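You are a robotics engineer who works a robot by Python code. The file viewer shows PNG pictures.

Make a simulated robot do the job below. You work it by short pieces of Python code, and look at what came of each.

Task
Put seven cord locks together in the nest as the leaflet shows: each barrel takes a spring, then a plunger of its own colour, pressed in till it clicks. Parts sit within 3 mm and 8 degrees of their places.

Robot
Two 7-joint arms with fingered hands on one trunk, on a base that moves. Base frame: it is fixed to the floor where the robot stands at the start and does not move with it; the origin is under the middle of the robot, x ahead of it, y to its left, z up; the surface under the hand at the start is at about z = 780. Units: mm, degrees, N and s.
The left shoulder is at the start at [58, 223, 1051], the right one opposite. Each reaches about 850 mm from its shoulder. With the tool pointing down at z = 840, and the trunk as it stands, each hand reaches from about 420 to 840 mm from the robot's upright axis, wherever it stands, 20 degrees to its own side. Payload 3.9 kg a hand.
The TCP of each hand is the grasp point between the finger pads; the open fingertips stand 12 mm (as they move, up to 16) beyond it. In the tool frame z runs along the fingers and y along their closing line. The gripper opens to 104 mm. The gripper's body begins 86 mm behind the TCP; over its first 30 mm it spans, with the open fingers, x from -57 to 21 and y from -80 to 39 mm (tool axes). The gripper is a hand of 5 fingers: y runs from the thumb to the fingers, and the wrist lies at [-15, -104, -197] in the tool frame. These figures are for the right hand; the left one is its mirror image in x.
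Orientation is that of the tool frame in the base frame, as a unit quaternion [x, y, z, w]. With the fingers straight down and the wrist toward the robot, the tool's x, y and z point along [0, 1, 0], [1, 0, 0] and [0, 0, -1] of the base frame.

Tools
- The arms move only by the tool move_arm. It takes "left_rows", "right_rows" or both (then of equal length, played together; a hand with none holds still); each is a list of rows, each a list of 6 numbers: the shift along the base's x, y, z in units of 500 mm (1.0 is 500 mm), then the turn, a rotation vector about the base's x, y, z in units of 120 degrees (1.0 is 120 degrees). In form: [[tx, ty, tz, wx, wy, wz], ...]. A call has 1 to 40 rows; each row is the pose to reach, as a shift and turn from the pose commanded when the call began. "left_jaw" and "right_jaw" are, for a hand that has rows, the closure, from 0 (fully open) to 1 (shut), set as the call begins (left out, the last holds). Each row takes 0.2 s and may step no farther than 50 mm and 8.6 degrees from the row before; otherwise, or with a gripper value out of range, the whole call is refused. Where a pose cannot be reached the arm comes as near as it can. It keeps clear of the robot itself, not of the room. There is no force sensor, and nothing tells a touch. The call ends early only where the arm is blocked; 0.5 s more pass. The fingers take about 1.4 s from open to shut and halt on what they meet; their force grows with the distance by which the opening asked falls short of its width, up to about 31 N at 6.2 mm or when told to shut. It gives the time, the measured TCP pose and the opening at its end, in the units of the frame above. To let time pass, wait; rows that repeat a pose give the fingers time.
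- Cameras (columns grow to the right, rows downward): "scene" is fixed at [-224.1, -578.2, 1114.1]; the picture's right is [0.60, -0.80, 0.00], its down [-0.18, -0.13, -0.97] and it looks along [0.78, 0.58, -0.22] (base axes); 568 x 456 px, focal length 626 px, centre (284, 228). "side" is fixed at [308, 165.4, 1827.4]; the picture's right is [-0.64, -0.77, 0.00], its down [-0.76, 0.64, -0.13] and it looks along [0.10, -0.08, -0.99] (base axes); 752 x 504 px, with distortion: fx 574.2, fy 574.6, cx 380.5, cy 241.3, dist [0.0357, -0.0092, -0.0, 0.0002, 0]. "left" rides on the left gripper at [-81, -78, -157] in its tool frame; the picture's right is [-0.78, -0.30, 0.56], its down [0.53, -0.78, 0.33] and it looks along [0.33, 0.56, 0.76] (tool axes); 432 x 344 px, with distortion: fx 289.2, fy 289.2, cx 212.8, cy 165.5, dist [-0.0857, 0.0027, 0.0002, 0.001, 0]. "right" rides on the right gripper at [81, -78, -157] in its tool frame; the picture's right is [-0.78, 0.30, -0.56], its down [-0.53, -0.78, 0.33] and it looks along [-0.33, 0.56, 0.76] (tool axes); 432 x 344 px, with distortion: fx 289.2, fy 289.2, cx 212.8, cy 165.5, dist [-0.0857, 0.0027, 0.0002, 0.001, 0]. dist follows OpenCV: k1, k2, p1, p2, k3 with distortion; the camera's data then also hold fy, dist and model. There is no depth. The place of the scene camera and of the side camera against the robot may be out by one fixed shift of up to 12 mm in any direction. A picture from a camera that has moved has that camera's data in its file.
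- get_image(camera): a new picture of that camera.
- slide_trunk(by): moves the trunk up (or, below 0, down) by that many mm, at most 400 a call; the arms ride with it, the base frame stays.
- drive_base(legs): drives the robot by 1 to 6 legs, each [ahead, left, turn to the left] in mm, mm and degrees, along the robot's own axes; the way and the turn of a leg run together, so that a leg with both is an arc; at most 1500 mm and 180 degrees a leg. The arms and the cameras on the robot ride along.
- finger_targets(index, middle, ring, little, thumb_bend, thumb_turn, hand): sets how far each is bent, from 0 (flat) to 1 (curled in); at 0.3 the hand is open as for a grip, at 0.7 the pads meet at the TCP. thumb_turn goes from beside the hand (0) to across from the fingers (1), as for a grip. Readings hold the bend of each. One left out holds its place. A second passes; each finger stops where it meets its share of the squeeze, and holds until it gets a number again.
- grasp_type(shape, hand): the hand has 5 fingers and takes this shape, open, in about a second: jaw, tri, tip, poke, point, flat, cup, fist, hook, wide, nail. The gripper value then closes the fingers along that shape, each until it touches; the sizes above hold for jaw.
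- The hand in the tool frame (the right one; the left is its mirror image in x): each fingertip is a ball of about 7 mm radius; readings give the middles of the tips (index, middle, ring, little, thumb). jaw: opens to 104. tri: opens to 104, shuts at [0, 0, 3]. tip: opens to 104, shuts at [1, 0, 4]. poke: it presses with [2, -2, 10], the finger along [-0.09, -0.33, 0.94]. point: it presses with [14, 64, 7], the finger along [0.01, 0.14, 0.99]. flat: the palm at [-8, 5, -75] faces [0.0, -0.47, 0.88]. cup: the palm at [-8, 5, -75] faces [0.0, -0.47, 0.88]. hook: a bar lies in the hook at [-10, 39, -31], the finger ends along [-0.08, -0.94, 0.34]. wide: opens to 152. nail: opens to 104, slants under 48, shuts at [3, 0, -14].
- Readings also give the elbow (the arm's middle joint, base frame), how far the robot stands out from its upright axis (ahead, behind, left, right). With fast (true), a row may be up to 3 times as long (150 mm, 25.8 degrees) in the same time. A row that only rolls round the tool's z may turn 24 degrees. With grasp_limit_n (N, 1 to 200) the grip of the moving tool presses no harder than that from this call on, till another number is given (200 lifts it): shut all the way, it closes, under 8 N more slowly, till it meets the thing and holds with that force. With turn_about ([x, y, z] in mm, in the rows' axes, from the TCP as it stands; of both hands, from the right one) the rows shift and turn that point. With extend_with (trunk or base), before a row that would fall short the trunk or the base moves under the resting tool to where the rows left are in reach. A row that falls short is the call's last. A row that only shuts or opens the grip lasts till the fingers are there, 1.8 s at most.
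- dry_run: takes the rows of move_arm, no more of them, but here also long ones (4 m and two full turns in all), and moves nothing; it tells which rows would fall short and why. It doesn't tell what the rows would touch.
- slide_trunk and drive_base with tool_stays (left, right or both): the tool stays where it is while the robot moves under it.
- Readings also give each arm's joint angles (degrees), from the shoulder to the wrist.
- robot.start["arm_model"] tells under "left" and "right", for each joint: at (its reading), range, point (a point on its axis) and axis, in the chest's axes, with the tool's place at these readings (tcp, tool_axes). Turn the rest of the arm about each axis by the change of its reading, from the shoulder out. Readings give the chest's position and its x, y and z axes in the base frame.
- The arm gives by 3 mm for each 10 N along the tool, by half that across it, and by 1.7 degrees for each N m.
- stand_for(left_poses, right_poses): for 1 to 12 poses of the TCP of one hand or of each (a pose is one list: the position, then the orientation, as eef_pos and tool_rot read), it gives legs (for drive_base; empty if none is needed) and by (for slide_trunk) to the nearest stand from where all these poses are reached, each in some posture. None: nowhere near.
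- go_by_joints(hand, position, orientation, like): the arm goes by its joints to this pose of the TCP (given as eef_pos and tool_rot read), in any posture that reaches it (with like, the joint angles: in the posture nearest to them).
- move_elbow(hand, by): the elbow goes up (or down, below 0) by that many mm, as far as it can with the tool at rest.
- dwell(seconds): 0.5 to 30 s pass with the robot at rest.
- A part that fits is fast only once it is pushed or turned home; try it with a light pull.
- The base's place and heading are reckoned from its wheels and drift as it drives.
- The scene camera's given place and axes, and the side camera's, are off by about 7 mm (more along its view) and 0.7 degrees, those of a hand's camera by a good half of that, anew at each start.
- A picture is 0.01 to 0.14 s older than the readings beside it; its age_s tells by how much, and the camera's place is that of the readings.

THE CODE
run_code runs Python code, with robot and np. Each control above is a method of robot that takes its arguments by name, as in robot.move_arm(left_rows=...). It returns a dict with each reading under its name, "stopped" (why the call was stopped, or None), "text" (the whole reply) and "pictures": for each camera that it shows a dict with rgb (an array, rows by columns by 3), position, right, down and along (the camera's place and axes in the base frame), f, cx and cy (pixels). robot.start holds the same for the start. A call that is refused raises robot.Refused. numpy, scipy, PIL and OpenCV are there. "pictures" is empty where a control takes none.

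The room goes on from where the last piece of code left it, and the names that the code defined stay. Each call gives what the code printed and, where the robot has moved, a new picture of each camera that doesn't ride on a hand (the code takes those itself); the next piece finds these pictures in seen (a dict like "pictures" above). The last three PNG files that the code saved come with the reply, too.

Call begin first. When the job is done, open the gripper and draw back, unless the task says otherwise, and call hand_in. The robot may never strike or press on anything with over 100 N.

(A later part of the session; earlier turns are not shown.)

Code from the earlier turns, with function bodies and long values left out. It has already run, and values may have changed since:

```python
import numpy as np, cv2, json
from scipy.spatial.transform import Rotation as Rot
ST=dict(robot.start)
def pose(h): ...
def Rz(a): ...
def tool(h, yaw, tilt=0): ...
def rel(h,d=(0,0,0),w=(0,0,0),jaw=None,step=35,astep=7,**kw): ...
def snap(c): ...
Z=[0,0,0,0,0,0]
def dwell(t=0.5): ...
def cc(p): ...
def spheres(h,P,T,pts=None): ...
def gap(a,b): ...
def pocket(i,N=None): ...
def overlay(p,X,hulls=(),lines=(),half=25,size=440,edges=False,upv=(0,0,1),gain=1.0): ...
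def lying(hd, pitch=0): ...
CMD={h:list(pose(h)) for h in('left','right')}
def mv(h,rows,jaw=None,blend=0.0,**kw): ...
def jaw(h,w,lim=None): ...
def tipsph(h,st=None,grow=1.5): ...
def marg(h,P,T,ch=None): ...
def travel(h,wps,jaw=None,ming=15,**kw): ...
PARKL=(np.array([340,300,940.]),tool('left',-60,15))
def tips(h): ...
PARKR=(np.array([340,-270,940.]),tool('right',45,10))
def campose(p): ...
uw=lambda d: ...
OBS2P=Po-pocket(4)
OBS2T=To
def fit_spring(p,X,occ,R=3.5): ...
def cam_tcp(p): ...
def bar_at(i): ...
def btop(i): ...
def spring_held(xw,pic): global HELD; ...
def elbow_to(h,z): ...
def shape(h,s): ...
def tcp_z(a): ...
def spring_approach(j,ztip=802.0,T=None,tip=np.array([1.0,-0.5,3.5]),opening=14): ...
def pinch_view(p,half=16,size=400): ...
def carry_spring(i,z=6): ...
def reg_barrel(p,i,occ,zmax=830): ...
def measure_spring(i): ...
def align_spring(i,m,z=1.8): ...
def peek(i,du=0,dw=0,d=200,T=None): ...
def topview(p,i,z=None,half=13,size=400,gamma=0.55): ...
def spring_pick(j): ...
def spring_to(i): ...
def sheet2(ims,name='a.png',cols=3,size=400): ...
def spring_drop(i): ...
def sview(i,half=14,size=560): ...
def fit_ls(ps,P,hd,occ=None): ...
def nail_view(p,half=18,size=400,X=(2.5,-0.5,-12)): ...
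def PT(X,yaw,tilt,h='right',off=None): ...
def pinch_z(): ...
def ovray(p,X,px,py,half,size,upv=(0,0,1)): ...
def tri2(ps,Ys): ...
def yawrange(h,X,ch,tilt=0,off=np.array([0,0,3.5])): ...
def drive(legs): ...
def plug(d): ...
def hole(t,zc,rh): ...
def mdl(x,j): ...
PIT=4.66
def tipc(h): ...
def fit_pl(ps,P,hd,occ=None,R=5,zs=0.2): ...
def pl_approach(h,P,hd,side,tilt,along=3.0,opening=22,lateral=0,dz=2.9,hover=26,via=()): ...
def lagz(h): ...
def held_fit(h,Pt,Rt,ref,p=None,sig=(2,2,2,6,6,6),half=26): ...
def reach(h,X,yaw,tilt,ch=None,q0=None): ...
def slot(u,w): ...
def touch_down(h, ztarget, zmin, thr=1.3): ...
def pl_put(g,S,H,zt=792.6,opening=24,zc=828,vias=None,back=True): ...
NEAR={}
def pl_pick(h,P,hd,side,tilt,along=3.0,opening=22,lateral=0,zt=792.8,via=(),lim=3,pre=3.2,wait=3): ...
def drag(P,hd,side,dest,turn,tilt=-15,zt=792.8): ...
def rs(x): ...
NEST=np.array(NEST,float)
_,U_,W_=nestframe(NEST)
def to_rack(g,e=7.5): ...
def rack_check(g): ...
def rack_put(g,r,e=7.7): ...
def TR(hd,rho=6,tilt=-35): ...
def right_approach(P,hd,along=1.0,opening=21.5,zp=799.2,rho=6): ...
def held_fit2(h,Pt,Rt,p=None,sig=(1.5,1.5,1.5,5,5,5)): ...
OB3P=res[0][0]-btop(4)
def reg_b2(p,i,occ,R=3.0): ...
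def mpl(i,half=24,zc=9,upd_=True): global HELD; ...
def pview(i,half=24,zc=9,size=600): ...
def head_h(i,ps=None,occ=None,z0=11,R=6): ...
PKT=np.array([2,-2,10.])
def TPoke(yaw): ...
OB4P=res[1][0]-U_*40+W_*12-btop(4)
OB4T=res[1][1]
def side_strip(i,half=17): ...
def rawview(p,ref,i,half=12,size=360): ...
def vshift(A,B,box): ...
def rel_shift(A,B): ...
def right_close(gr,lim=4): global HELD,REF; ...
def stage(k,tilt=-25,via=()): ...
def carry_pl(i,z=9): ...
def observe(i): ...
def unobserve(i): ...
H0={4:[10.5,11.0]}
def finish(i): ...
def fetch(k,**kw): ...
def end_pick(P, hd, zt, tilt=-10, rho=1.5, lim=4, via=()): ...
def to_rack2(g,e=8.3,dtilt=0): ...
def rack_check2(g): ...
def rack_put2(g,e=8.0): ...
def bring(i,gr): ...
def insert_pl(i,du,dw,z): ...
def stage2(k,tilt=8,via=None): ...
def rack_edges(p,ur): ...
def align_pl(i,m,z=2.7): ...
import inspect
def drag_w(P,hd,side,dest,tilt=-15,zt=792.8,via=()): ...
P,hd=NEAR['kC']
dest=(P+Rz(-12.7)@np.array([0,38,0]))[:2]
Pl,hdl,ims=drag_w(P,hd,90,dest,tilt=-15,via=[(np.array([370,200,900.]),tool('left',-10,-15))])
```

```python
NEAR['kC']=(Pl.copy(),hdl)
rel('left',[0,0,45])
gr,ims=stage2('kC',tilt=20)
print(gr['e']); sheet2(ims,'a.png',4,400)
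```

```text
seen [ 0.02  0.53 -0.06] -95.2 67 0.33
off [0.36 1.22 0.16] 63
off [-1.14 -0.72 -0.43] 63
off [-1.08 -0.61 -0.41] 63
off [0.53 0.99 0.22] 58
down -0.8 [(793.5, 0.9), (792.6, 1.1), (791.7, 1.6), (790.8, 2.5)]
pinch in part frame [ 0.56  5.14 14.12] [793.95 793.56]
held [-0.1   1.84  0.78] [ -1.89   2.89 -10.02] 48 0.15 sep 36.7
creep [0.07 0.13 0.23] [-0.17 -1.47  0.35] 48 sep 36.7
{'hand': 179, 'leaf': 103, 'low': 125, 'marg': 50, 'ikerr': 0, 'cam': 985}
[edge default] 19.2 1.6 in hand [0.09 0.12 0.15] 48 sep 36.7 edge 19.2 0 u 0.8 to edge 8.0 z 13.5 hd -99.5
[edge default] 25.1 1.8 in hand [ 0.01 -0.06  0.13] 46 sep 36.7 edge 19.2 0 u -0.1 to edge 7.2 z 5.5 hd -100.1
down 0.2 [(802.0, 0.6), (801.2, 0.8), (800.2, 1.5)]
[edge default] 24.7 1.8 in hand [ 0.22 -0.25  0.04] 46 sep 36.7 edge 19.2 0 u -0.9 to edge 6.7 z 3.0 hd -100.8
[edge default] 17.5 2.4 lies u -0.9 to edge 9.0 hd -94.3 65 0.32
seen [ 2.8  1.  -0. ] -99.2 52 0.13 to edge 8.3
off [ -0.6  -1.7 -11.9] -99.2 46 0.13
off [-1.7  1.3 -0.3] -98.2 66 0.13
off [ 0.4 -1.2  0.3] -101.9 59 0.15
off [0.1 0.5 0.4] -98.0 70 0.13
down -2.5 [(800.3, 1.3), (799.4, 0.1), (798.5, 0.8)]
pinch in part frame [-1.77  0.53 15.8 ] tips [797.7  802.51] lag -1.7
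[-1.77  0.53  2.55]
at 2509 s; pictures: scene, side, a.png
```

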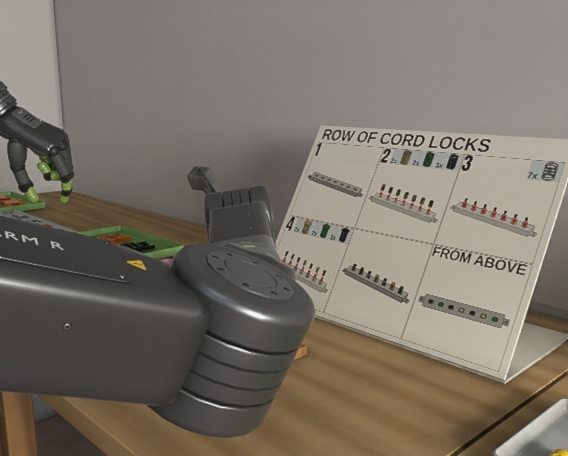

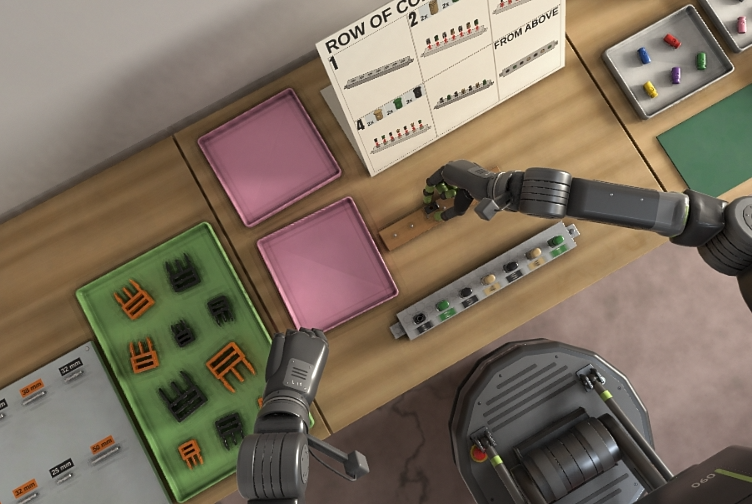

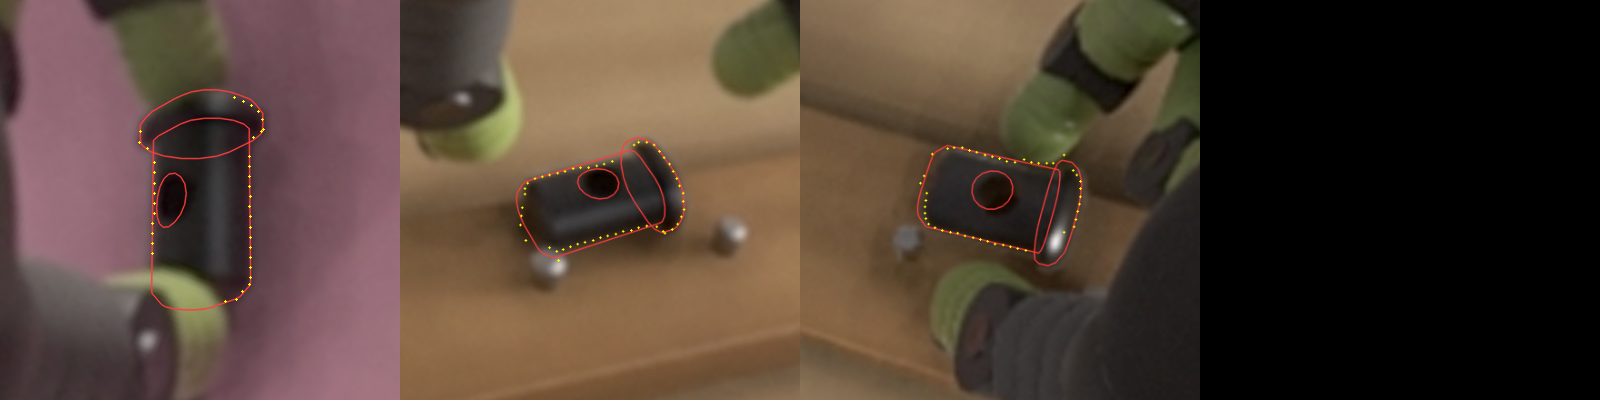

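```python
h='right'
P_,T_=pose(h);Rw=T_@gr['Rt'];Pw=P_+T_@gr['Pt'];hd0=np.degrees(np.arctan2(Rw[1,2],Rw[0,2]));print(Pw,hd0,Rw.round(2))
d=Rw@np.array([1.3,0,-1.1]);d[2]=0
rel(h,d);dwell()
a=cc(snap(h));Pq=campose(a)[0]+campose(a)[1]@gr['Pt']-d;Pq[2]=Pw[2]
P4,hd4,q,im=fit_pl([a],Pq,hd0,tipsph(h,grow=1),R=2.5);P_,T_=campose(a);Pt=T_.T@(P4-P_);Rt=T_.T@lying(hd4,PIT);e=Rt.T@(tipc(h)-Pt)
print(P4,hd4,q['n'],q['med'],e,lagz(h),tips(h)[:,2], Pt-gr['Pt'])
sheet2(im,'a.png',1,500)
```

```text
[398.88 -14.85 799.34] -97.6324750678344 [[ 0.99  0.01 -0.13]
 [-0.13  0.08 -0.99]
 [ 0.    1.    0.08]]
[396.8  -16.83 799.3 ] -98.29620956725134 66 0.13 [-0.64  0.01  0.06] -1.3 [797.66 801.6 ] [-1.67 -1.16 -1.91]
at 2510 s; pictures: scene, side, a.png
```

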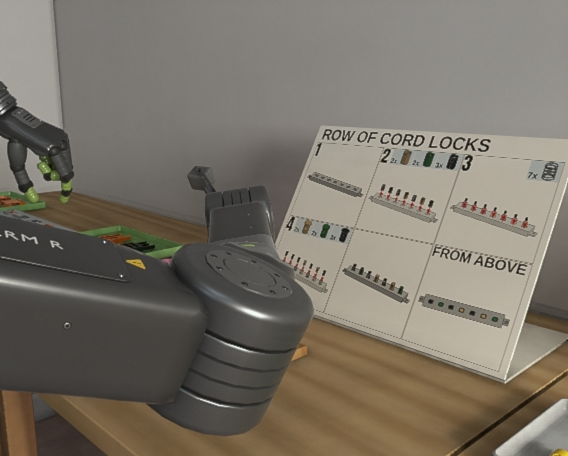

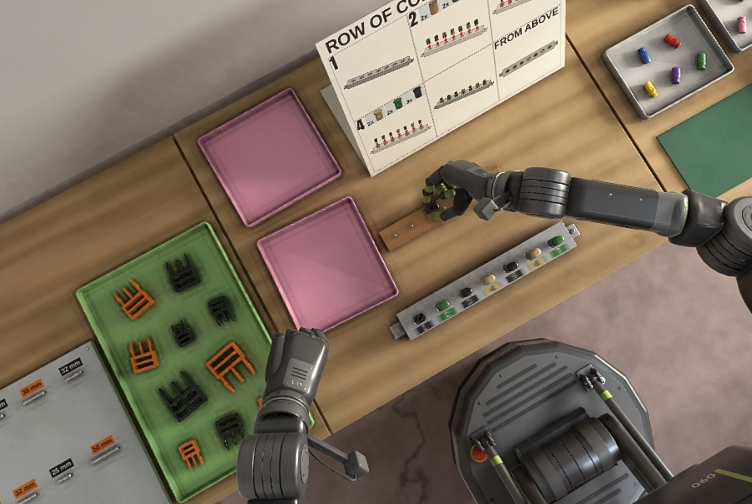

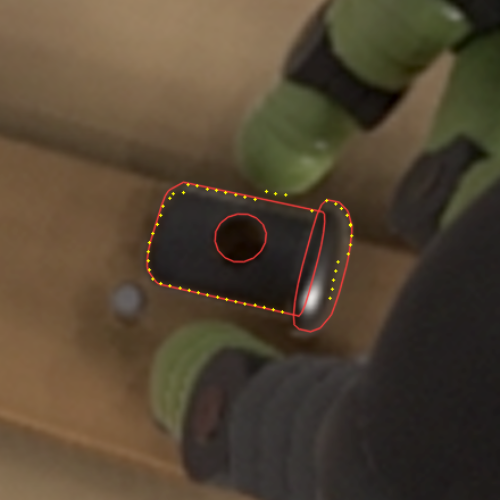

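```python
Pq=P4.copy();Pq[2]=797.9
P4,hd4,q,im=fit_pl([a],Pq,hd4,tipsph(h,grow=1),R=3);P_,T_=campose(a);Pt=T_.T@(P4-P_);Rt=T_.T@lying(hd4,PIT);e=Rt.T@(tipc(h)-Pt)
print(P4,hd4,q['n'],q['med'],e)
assert abs(e[0])<2.2 and abs(e[2]-1)<2 and e[1]<2.8
gr=dict(Pt=Pt,Rt=Rt,e=e)
m=bring(1,gr)
print(m['d']@U_, m['d']@W_, m['d'][2])
```

```text
[397.21 -16.67 797.88] -98.63262621631601 68 0.11 [-1.02  1.41  0.4 ]
held [-0.14 -0.61  5.5 ] [-0.32 -1.12  1.97] 40 0.15
creep [0.06 0.12 0.39] [-0.04 -0.22  0.97] 39 sep 26.6 pinch at [ 0.44  2.23 13.66]
{'hand': 86, 'leaf': 85, 'low': 115, 'marg': 18, 'ikerr': 0, 'cam': 406} [84.6, -222.5, 991.5]
sep 26.6
{'hand': 37, 'leaf': 166, 'low': 82, 'marg': 15, 'ikerr': 0, 'cam': 975} [145.8, 326.4, 963.4]
{'hand': 32, 'leaf': 171, 'low': 42, 'marg': 21, 'ikerr': 0, 'cam': 996} [123.0, 353.0, 931.4]
right [ 0.92 -0.42] 81 0.12 | left [-0.49  0.5 ] 105 0.13 | 
 bottom u -3.9 w -0.9 z 7.6; turn needed about u -0.5 w -0.3 z 2.0; dz -0.4 75 0.23 hand [-0.07  0.01  0.64]
-3.9322696170241 -0.9130906737115995 7.619182169025635
at 2530 s; pictures: scene, side, a.png
```

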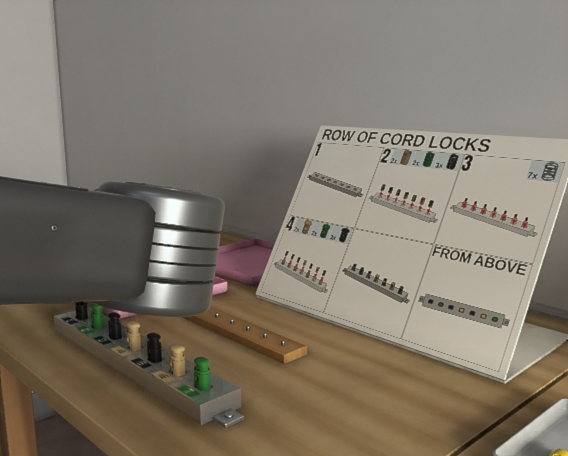

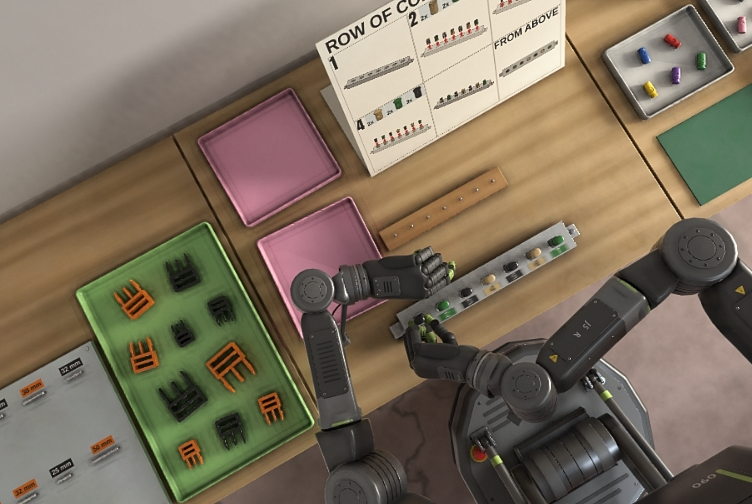

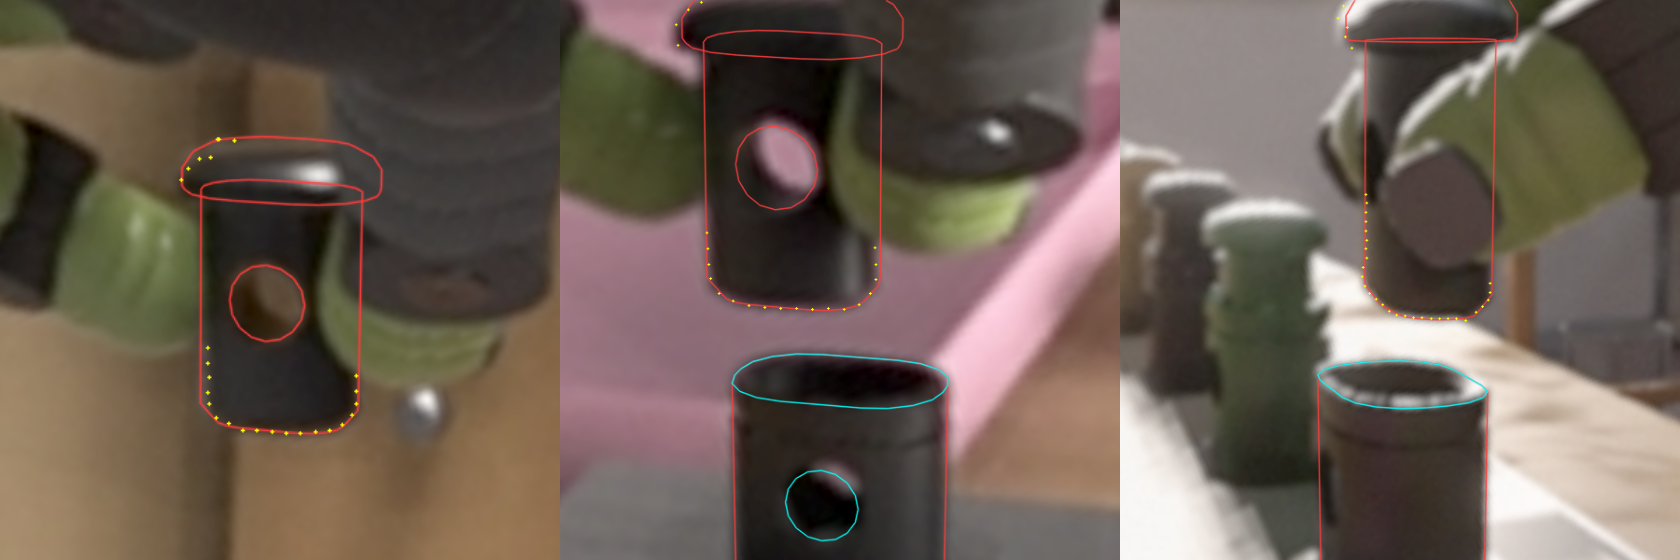

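```python
rel('right',U_*3.5+W_*0.8);dwell();m=mpl(1)
if np.hypot(m['d']@U_,m['d']@W_)<4 and m['d'][2]>5: m=align_pl(1,m)
print(m['d']@U_, m['d']@W_, m['d'][2]);sheet2(m['ims'],'a.png',2,560)
```

```text
right [0.34 0.41] 78 0.11 | left [-0.5   0.44] 103 0.16 | 
 bottom u 0.5 w 1.1 z 8.7; turn needed about u 1.9 w 2.9 z 0.2; dz -0.3 77 0.2 hand [-0.37 -0.57  0.49]
right [ 2.04 -1.12] 61 0.11 | left [-0.5   0.51] 78 0.16 | 
 bottom u 1.1 w 0.7 z 2.9; turn needed about u 1.3 w 3.7 z 1.0; dz 0.1 78 0.27 hand [ 0.62 -0.55  0.53]
right [ 1.07 -0.35] 62 0.12 | left [-0.49  0.51] 79 0.16 | 
 bottom u 0.1 w -0.2 z 2.5; turn needed about u 1.4 w 1.2 z 1.2; dz 0.2 76 0.21 hand [ 0.36 -0.67  0.79]
0.12509630386020293 -0.24910202763179973 2.514577760291786
at 2533 s; pictures: scene, side, a.png
```

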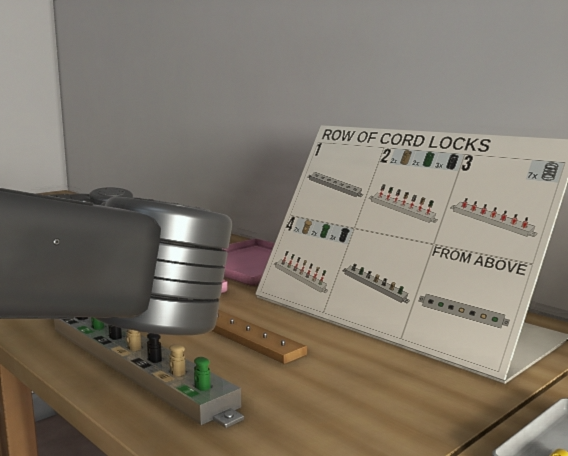

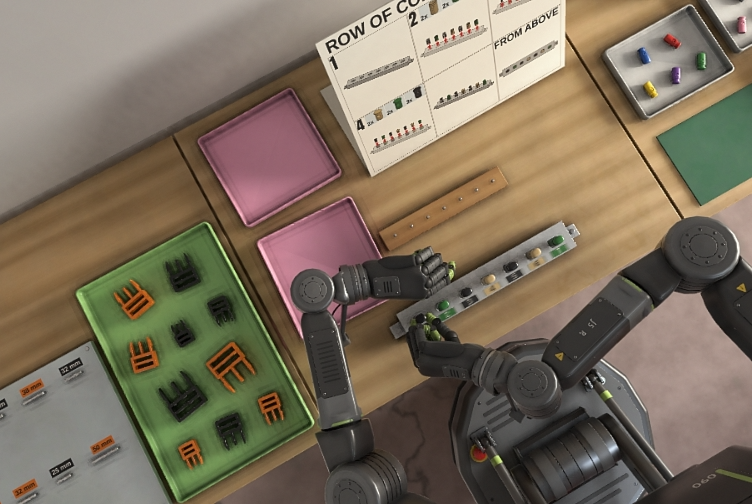

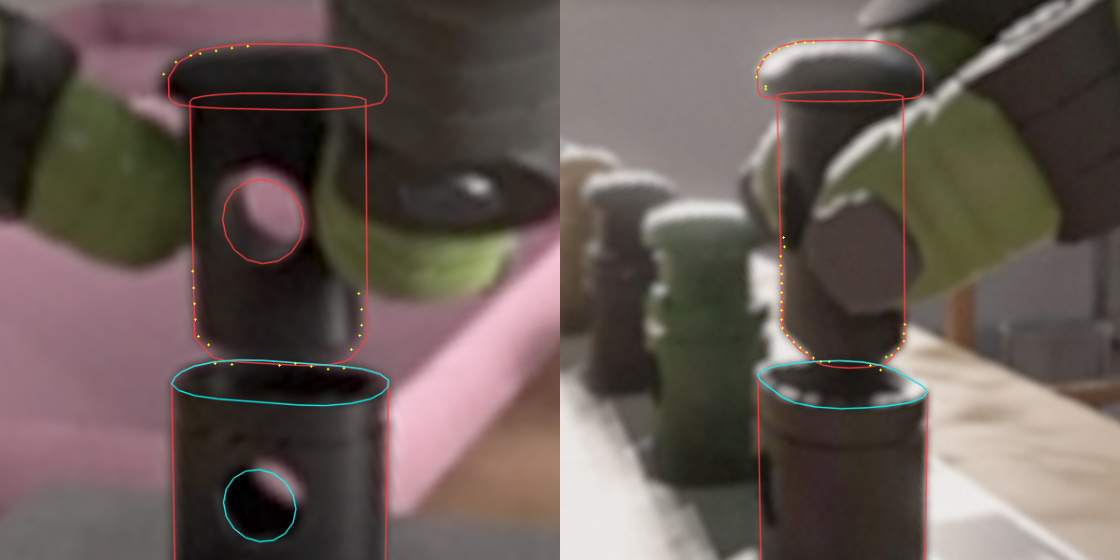

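```python
v=insert_pl(1,0.1,-0.2,2.9)
sheet2(v,'a.png',4,400)
```

```text
lag -1.2 lag 0.1 sep 26.299999999999997
at 2537 s; pictures: scene, side, a.png
```

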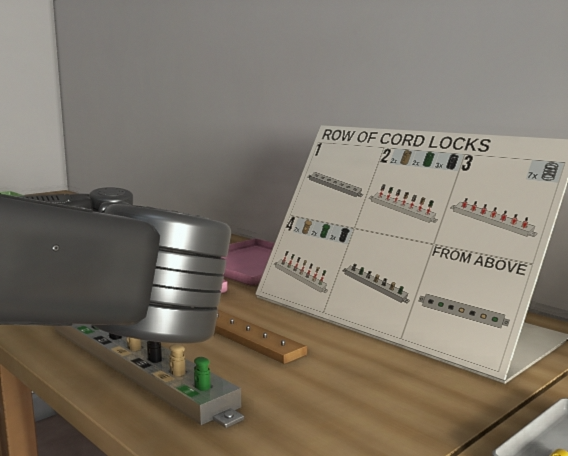

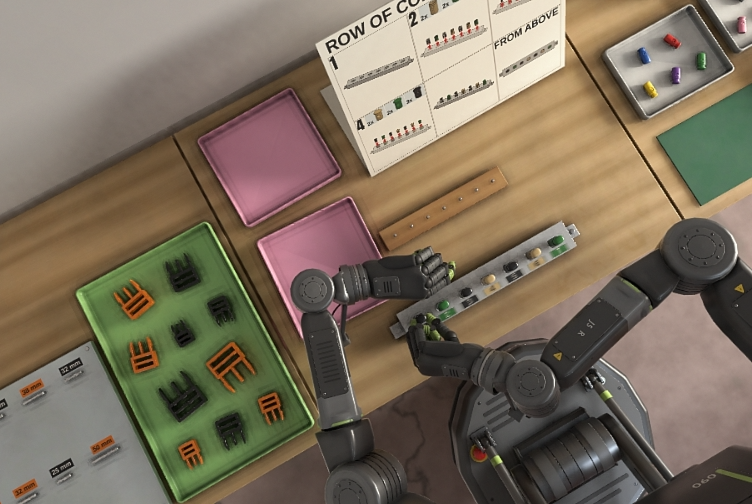

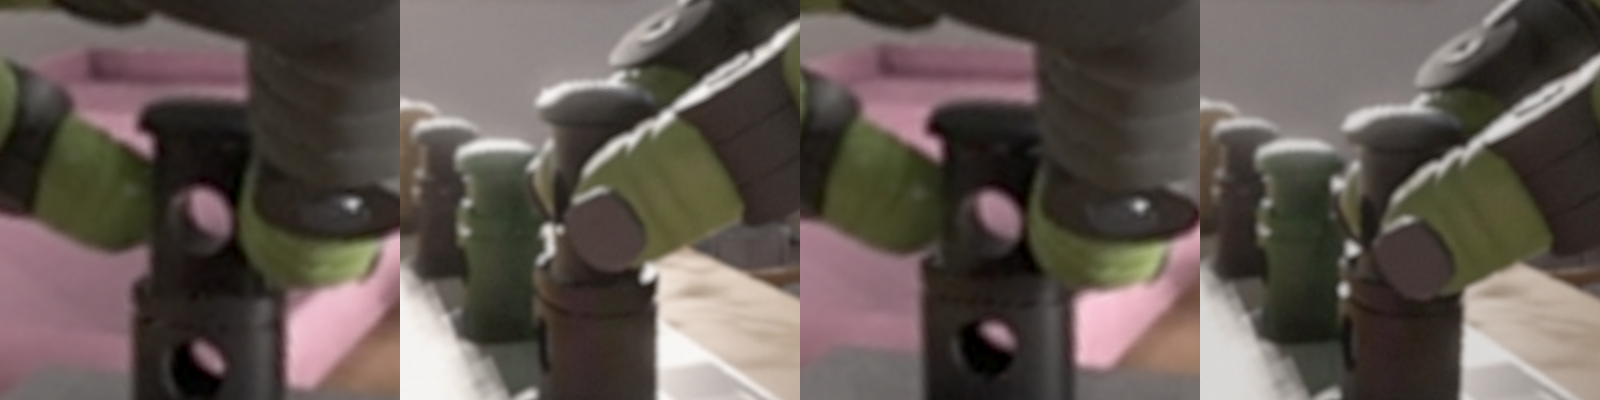

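```python
im0=finish(1)
print(PKT,OB4P,OBS2P,OB3P)
```

```text
head 1 [10.8, 11.2]
[ 2. -2. 10.] [117.4  -34.39  25.56] [123.14  -1.4   67.78] [ 52.46 -85.67  20.14]
at 2551 s; pictures: scene, side
```

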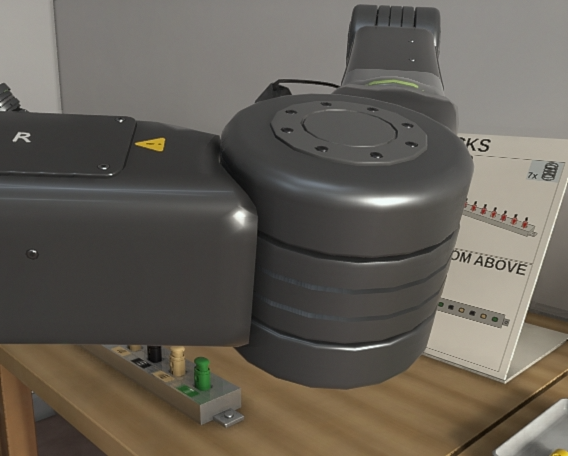

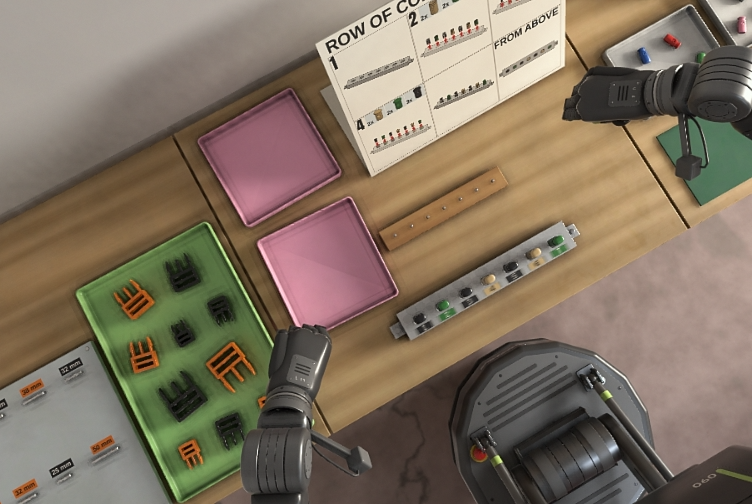

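```python
import linecache
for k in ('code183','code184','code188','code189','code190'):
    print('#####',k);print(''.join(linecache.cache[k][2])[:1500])
TK=TPoke(35);TS2=tool('right',NEST[3],-10)
for i in range(1,8):
    Pp=btop(i)+[0,0,11]-TK@PKT;G=btop(i)+[0,0,7.3]-TS2@tipc('right')
    print(i,marg('right',Pp,TK),marg('right',G,TS2),marg('left',btop(i)+OB4P,OB4T),marg('left',pocket(i)+OBS2P+W_*15,OBS2T),
      gap(spheres('right',Pp,TK),spheres('left',btop(i)+OB4P,OB4T)).round(),gap(spheres('right',Pp,TK),spheres('left',pocket(i)+OBS2P+W_*15,OBS2T)).round(),gap(spheres('right',G,TS2),spheres('left',pocket(i)+OBS2P+W_*15,OBS2T)).round())
```

```text
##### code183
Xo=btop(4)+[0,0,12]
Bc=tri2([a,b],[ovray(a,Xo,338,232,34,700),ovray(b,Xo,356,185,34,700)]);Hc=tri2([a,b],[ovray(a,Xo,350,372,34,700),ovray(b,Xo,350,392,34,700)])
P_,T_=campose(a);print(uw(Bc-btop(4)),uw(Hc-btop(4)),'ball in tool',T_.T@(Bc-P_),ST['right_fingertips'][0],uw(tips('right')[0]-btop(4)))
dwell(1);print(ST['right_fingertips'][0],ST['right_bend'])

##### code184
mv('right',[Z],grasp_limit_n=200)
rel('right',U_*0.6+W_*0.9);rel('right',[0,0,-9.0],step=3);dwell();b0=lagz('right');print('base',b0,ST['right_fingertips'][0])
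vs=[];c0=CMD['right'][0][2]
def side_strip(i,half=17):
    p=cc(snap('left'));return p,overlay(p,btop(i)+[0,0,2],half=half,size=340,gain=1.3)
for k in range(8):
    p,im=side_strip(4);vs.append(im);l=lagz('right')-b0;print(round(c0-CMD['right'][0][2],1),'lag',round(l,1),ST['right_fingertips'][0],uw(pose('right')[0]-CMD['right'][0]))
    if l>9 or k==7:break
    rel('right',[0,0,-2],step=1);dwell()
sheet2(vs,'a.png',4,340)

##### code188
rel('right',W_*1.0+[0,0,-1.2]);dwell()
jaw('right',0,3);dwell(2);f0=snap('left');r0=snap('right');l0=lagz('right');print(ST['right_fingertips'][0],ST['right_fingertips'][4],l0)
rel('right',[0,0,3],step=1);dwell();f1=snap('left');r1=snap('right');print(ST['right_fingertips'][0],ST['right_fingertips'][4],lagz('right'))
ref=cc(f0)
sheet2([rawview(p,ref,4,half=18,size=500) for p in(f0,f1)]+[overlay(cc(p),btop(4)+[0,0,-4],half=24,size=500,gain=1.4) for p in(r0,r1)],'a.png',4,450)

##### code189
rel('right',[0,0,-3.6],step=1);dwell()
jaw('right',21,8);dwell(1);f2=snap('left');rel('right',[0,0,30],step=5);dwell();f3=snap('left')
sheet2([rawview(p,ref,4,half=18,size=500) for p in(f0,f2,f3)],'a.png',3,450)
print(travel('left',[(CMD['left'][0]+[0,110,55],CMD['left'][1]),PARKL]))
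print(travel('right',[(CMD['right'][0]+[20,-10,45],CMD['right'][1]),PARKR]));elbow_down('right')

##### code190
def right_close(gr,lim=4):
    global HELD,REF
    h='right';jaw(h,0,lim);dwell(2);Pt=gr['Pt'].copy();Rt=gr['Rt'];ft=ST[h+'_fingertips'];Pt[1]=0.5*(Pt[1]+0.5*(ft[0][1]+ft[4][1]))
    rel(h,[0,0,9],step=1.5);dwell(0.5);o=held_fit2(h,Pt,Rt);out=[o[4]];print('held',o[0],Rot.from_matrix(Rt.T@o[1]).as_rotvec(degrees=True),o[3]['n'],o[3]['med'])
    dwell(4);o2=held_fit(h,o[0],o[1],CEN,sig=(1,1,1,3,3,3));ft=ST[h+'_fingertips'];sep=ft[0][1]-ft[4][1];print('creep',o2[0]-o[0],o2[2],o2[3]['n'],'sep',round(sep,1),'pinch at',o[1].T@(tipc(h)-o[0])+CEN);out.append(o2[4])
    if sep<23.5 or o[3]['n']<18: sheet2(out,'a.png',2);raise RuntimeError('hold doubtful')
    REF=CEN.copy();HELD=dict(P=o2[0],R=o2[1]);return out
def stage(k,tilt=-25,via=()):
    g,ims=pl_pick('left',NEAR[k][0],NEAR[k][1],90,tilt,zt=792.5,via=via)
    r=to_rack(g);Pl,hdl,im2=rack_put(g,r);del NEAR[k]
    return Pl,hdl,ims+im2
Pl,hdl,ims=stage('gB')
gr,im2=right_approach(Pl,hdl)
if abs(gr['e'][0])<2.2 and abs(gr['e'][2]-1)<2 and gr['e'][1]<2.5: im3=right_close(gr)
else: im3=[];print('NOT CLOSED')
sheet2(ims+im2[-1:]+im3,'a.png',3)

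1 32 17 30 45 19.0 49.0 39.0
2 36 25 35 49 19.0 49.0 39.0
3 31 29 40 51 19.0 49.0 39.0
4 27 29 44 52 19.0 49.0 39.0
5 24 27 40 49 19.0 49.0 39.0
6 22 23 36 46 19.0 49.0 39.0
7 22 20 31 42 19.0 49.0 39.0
at 2551 s; pictures: none, as the robot has not moved
```

```python
LO=lambda i:pocket(i)+OBS2P+W_*15
print(PARKL[0],PARKR[0],LO(1))
print(travel('left',[(LO(1)+[0,90,60],OBS2T),(LO(1),OBS2T)],step=25),ST['left_elbow'])
P1=btop(1)+[0,0,60]-TK@PKT
print(travel('right',[(btop(4)+[0,0,75]-TK@PKT,TK),(P1,TK)],step=25),ST['right_elbow'])
shape('right','poke');dwell(1.5);mv('right',[Z],grasp_limit_n=200);print(ST['right_fingertips'],ST['right_bend'])
G=btop(1)+[0,0,21]-TK@PKT+U_*0.6+W_*0.9
travel('right',[(G,TK)],step=12);dwell()
a=cc(snap('right'));b=cc(snap('left'));print(uw(tips('right')[0]-btop(1)))
sheet2([overlay(p,btop(1)+[0,0,12],[bar_at(1)],half=30,size=700,gain=1.4) for p in(a,b)],'a.png',2,700)
```

```text
[340. 300. 940.] [ 340. -270.  940.] [397.3  124.84 869.76]
{'hand': 327, 'leaf': 172, 'low': 71, 'marg': 27, 'ikerr': 0, 'cam': 999} [68.8, 439.8, 931.9]
{'hand': 40, 'leaf': 167, 'low': 112, 'marg': 25, 'ikerr': 0, 'cam': 254} [69.5, -278.8, 961.4]
[[2.2, 1.0, 2.7], [-8.7, -3.4, -46.2], [-24.9, -7.4, -55.5], [-37.5, -8.8, -61.3], [6.1, -2.2, -40.8]] [0.71, 0.93, 0.95, 0.96, 1.0, 1.0]
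[ 0.2  1.7 26.7]
at 2564 s; pictures: scene, side, a.png
```

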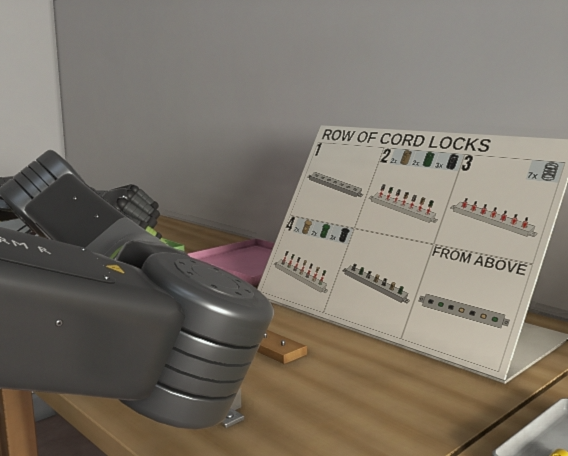

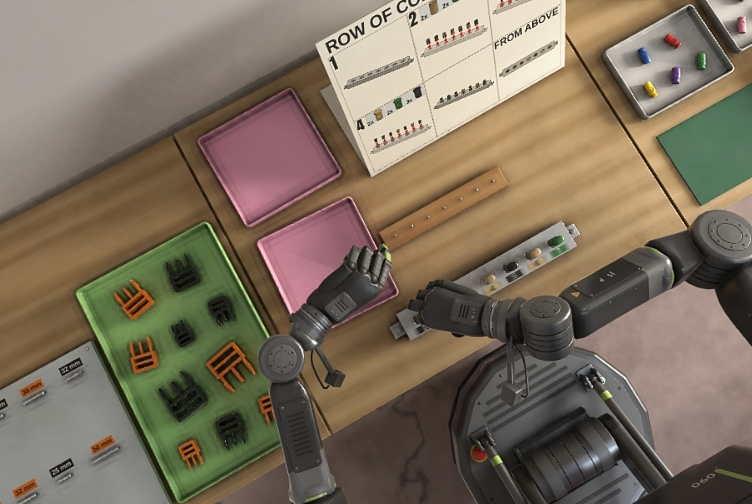

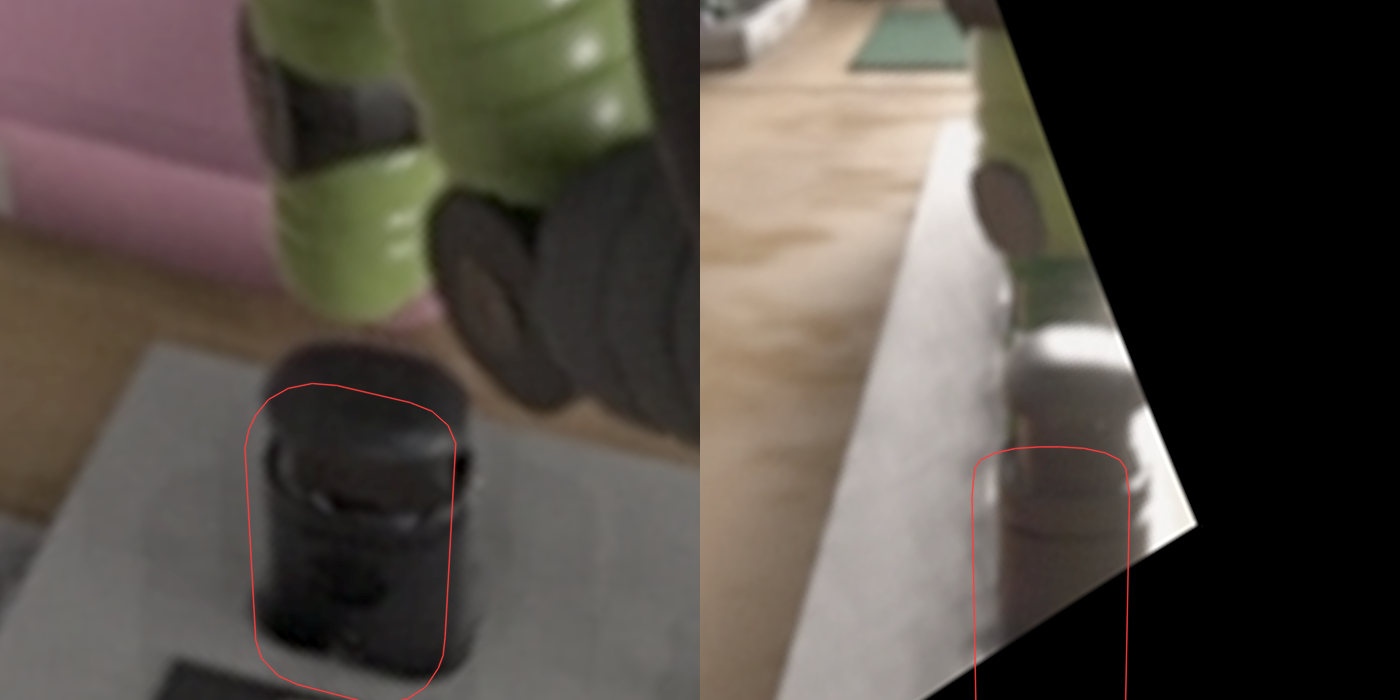

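```python
cp=np.array([-81,-78,-157.]);cr=np.array([-0.78,-0.30,0.56]);cd=np.array([0.53,-0.78,0.33]);ca=np.array([0.33,0.56,0.76])
def lpx(P,T,X):
    v=T.T@(X-P)-cp;z=v@ca;return np.array([212.8+289*(v@cr)/z,165.5+289*(v@cd)/z]).round(),uw(P+T@cp-X).round()
X=btop(1)+[0,0,8];Sr=spheres('right',btop(1)+[0,0,4]-TK@PKT,TK);Sp=spheres('right',btop(1)+[0,0,7]-TS2@tipc('right'),TS2)
for nm,P,T in(('LO',LO(1),OBS2T),('OB4',btop(1)+OB4P,OB4T),('OB4w',btop(1)+OB4P+W_*10,OB4T),('OB4wu',btop(1)+OB4P+W_*10-U_*25,OB4T),('LO-u',LO(1)-U_*40-W_*10,OBS2T),('LO-u2',LO(1)-U_*40-W_*15-[0,0,15],OBS2T)):
    print(nm,lpx(P,T,X),gap(Sr,spheres('left',P,T)).round(),gap(Sp,spheres('left',P,T)).round(),marg('left',P,T),marg('left',P+pocket(7)-pocket(1),T))
```

```text
LO (array([398.,  12.]), array([-156.,   -2.,   49.])) 52.0 39.0 45 42
OB4 (array([320.,  28.]), array([-155.,   28.,   35.])) 21.0 15.0 30 31
OB4w (array([328.,   5.]), array([-155.,   38.,   35.])) 30.0 24.0 29 30
OB4wu (array([314.,  14.]), array([-180.,   38.,   35.])) 40.0 35.0 26 32
LO-u (array([365.,  23.]), array([-196.,  -12.,   49.])) 64.0 56.0 40 47
LO-u2 (array([336.,  23.]), array([-196.,  -16.,   34.])) 55.0 52.0 41 47
at 2564 s; pictures: none, as the robot has not moved
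```

```python
rng=np.random.default_rng(1);cands=[]
P0,T0_=btop(1)+OB4P+W_*10-U_*25,OB4T
for k in range(1500):
    T=Rot.from_rotvec(rng.normal(0,9,3),degrees=True).as_matrix()@T0_;C=P0+T0_@cp+rng.normal(0,1,3)*[15,15,8];P=C-T@cp
    px,c=lpx(P,T,X)
    if not(60<px[0]<360 and 55<px[1]<290):continue
    S=spheres('left',P,T);g_=min(gap(Sr,S),gap(Sp,S));low=(S[:,2]-S[:,3]).min()
    if g_<35 or low<828 or c[2]>50 or c[1]<20:continue
    cands.append((np.linalg.norm(c)-0.3*min(g_,45),P,T,px,c,g_,low))
cands.sort(key=lambda t:t[0]);print(len(cands))
for t in cands[:6]: print(round(t[0]),t[3],t[4],round(t[5]),round(t[6]),marg('left',t[1],t[2]),marg('left',t[1]+pocket(7)-pocket(1),t[2]),uw(t[1]-btop(1)))
```

```text
2
193 [359.  64.] [-196.   37.   46.] 38 848 19 31 [-22.1 120.6  51.8]
204 [358.  66.] [-208.   53.   34.] 46 836 9 28 [-28.7 123.   55.3]
at 2564 s; pictures: none, as the robot has not moved
```

```python
cands=[]
P0,T0_=LO(1)-U_*30-W_*12-[0,0,5],OBS2T
for k in range(2500):
    T=Rot.from_rotvec(rng.normal(0,8,3),degrees=True).as_matrix()@T0_;C=P0+T0_@cp+rng.normal(0,1,3)*[22,15,8];P=C-T@cp
    px,c=lpx(P,T,X)
    if not(60<px[0]<370 and 50<px[1]<290) or c[2]>58 or c[2]<38:continue
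    S=spheres('left',P,T);g_=min(gap(Sr,S),gap(Sp,S));low=(S[:,2]-S[:,3]).min()
    if g_<33 or low<845:continue
    cands.append((np.linalg.norm(c)-0.3*min(g_,45)-0.4*abs(c[1]),P,T,px,c,g_,low))
cands.sort(key=lambda t:t[0]);print(len(cands))
for t in cands[:8]: print(round(t[0]),t[3],t[4],round(t[5]),round(t[6]),marg('left',t[1],t[2]),marg('left',t[1]+pocket(7)-pocket(1),t[2]),uw(t[1]-btop(1)))
```

```text
26
172 [368.  74.] [-193.  -43.   46.] 48 846 43 51 [-65.6 102.4  50. ]
177 [350.  59.] [-187.  -16.   49.] 35 846 38 44 [-43.1 111.7  45.9]
180 [343.  71.] [-196.  -37.   48.] 35 850 41 51 [-57.7  97.6  55.8]
180 [362.  79.] [-194.  -37.   57.] 35 859 41 51 [-53.8  96.   68.5]
182 [357.  61.] [-192.  -23.   56.] 33 858 40 48 [-48.1 105.6  65.3]
183 [350.  67.] [-199.  -33.   48.] 38 850 40 50 [-59.1  99.7  60.7]
184 [352.  63.] [-198.  -24.   48.] 40 850 38 47 [-55.9 106.2  54.7]
184 [351.  76.] [-197.  -28.   55.] 38 849 38 48 [-55.4 102.6  49.3]
at 2564 s; pictures: none, as the robot has not moved
```

```python
OB5P=cands[0][1]-btop(1);OB5T=cands[0][2]
print(travel('left',[(btop(1)+OB5P,OB5T)],step=15),ST['left_elbow']);dwell()
def pv(i,half=26,size=600,z=12):
    a=cc(snap('right'));b=cc(snap('left'))
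    return a,b,[overlay(p,btop(i)+[0,0,z],half=half,size=size,gain=1.4) for p in(a,b)]
a,b,ims=pv(1);sheet2(ims,'a.png',2,600)
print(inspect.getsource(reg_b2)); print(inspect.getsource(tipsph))
```

```text
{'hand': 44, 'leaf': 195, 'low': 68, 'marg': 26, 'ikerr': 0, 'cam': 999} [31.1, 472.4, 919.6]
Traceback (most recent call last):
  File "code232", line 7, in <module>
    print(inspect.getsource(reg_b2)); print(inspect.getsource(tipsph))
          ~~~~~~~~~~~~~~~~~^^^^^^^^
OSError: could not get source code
at 2567 s; pictures: scene, side, a.png
```

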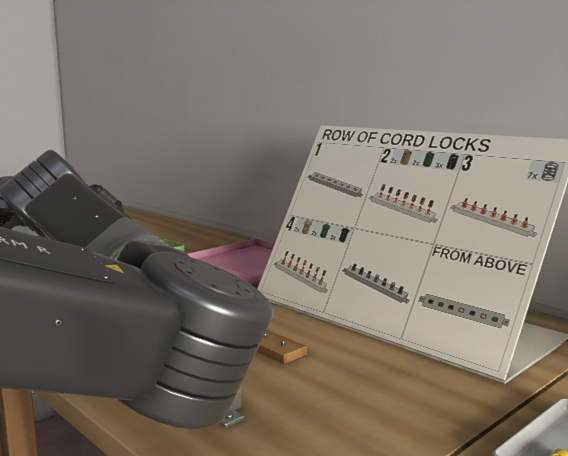

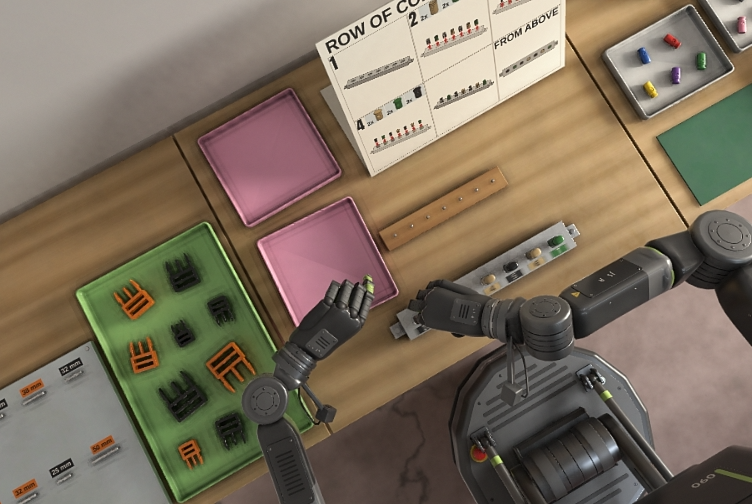

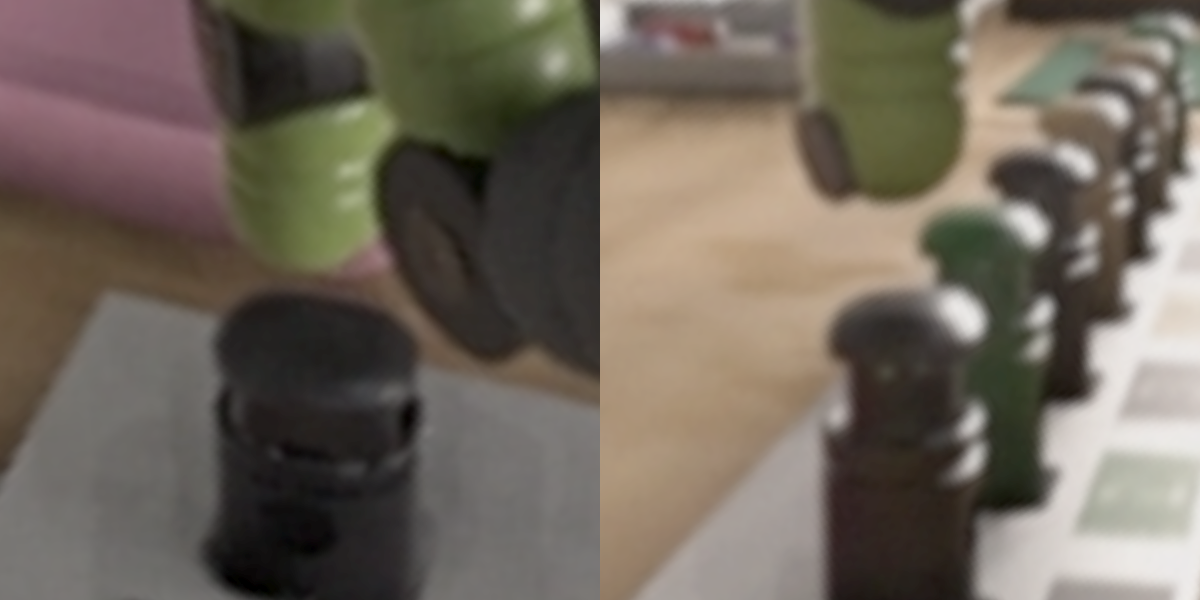

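```python
def press(i,du=0,dw=0,lmax=8.0,down=8.0):
    h='right'
    if np.hypot(du,dw)>0.3: rel(h,U_*du+W_*dw)
    dwell();bb=[lagz(h)];rel(h,[0,0,-down],step=3);dwell();bb.append(lagz(h));b0=float(np.mean(bb));c0=CMD[h][0][2]
    a,b,ims=pv(i);F=[b];L=[]
    for k in range(9):
        rel(h,[0,0,-2],step=1);dwell();l=lagz(h)-b0;L.append((float(round(c0-CMD[h][0][2],1)),float(round(l,1))));F.append(snap('left'))
        if l>lmax:break
    print('base',round(b0,1),L,'side',uw(pose(h)[0]-CMD[h][0]),ST['right_fingertips'][0])
    dwell(1);a2,b2,ims2=pv(i)
    rel(h,[0,0,c0-CMD[h][0][2]+down+2],step=3);dwell();a3,b3,ims3=pv(i);F.append(b3)
    return dict(F=F,ref=b,ims=ims+ims2+ims3)
PR={}
PR[1]=press(1,0.8,-1.4)
sheet2([PR[1]['ims'][k] for k in(0,2,4,1,3,5)],'a.png',3,480)
```

```text
!! far from command right [0.72 2.18 9.27]
base -0.8 [(2.0, 1.2), (4.0, 2.0), (6.0, 4.6), (8.0, 6.0), (10.0, 7.4), (12.0, 9.6)] side [-2.4  0.4  9.3] [2.1, 0.4, 2.0]
at 2581 s; pictures: scene, side, a.png
```

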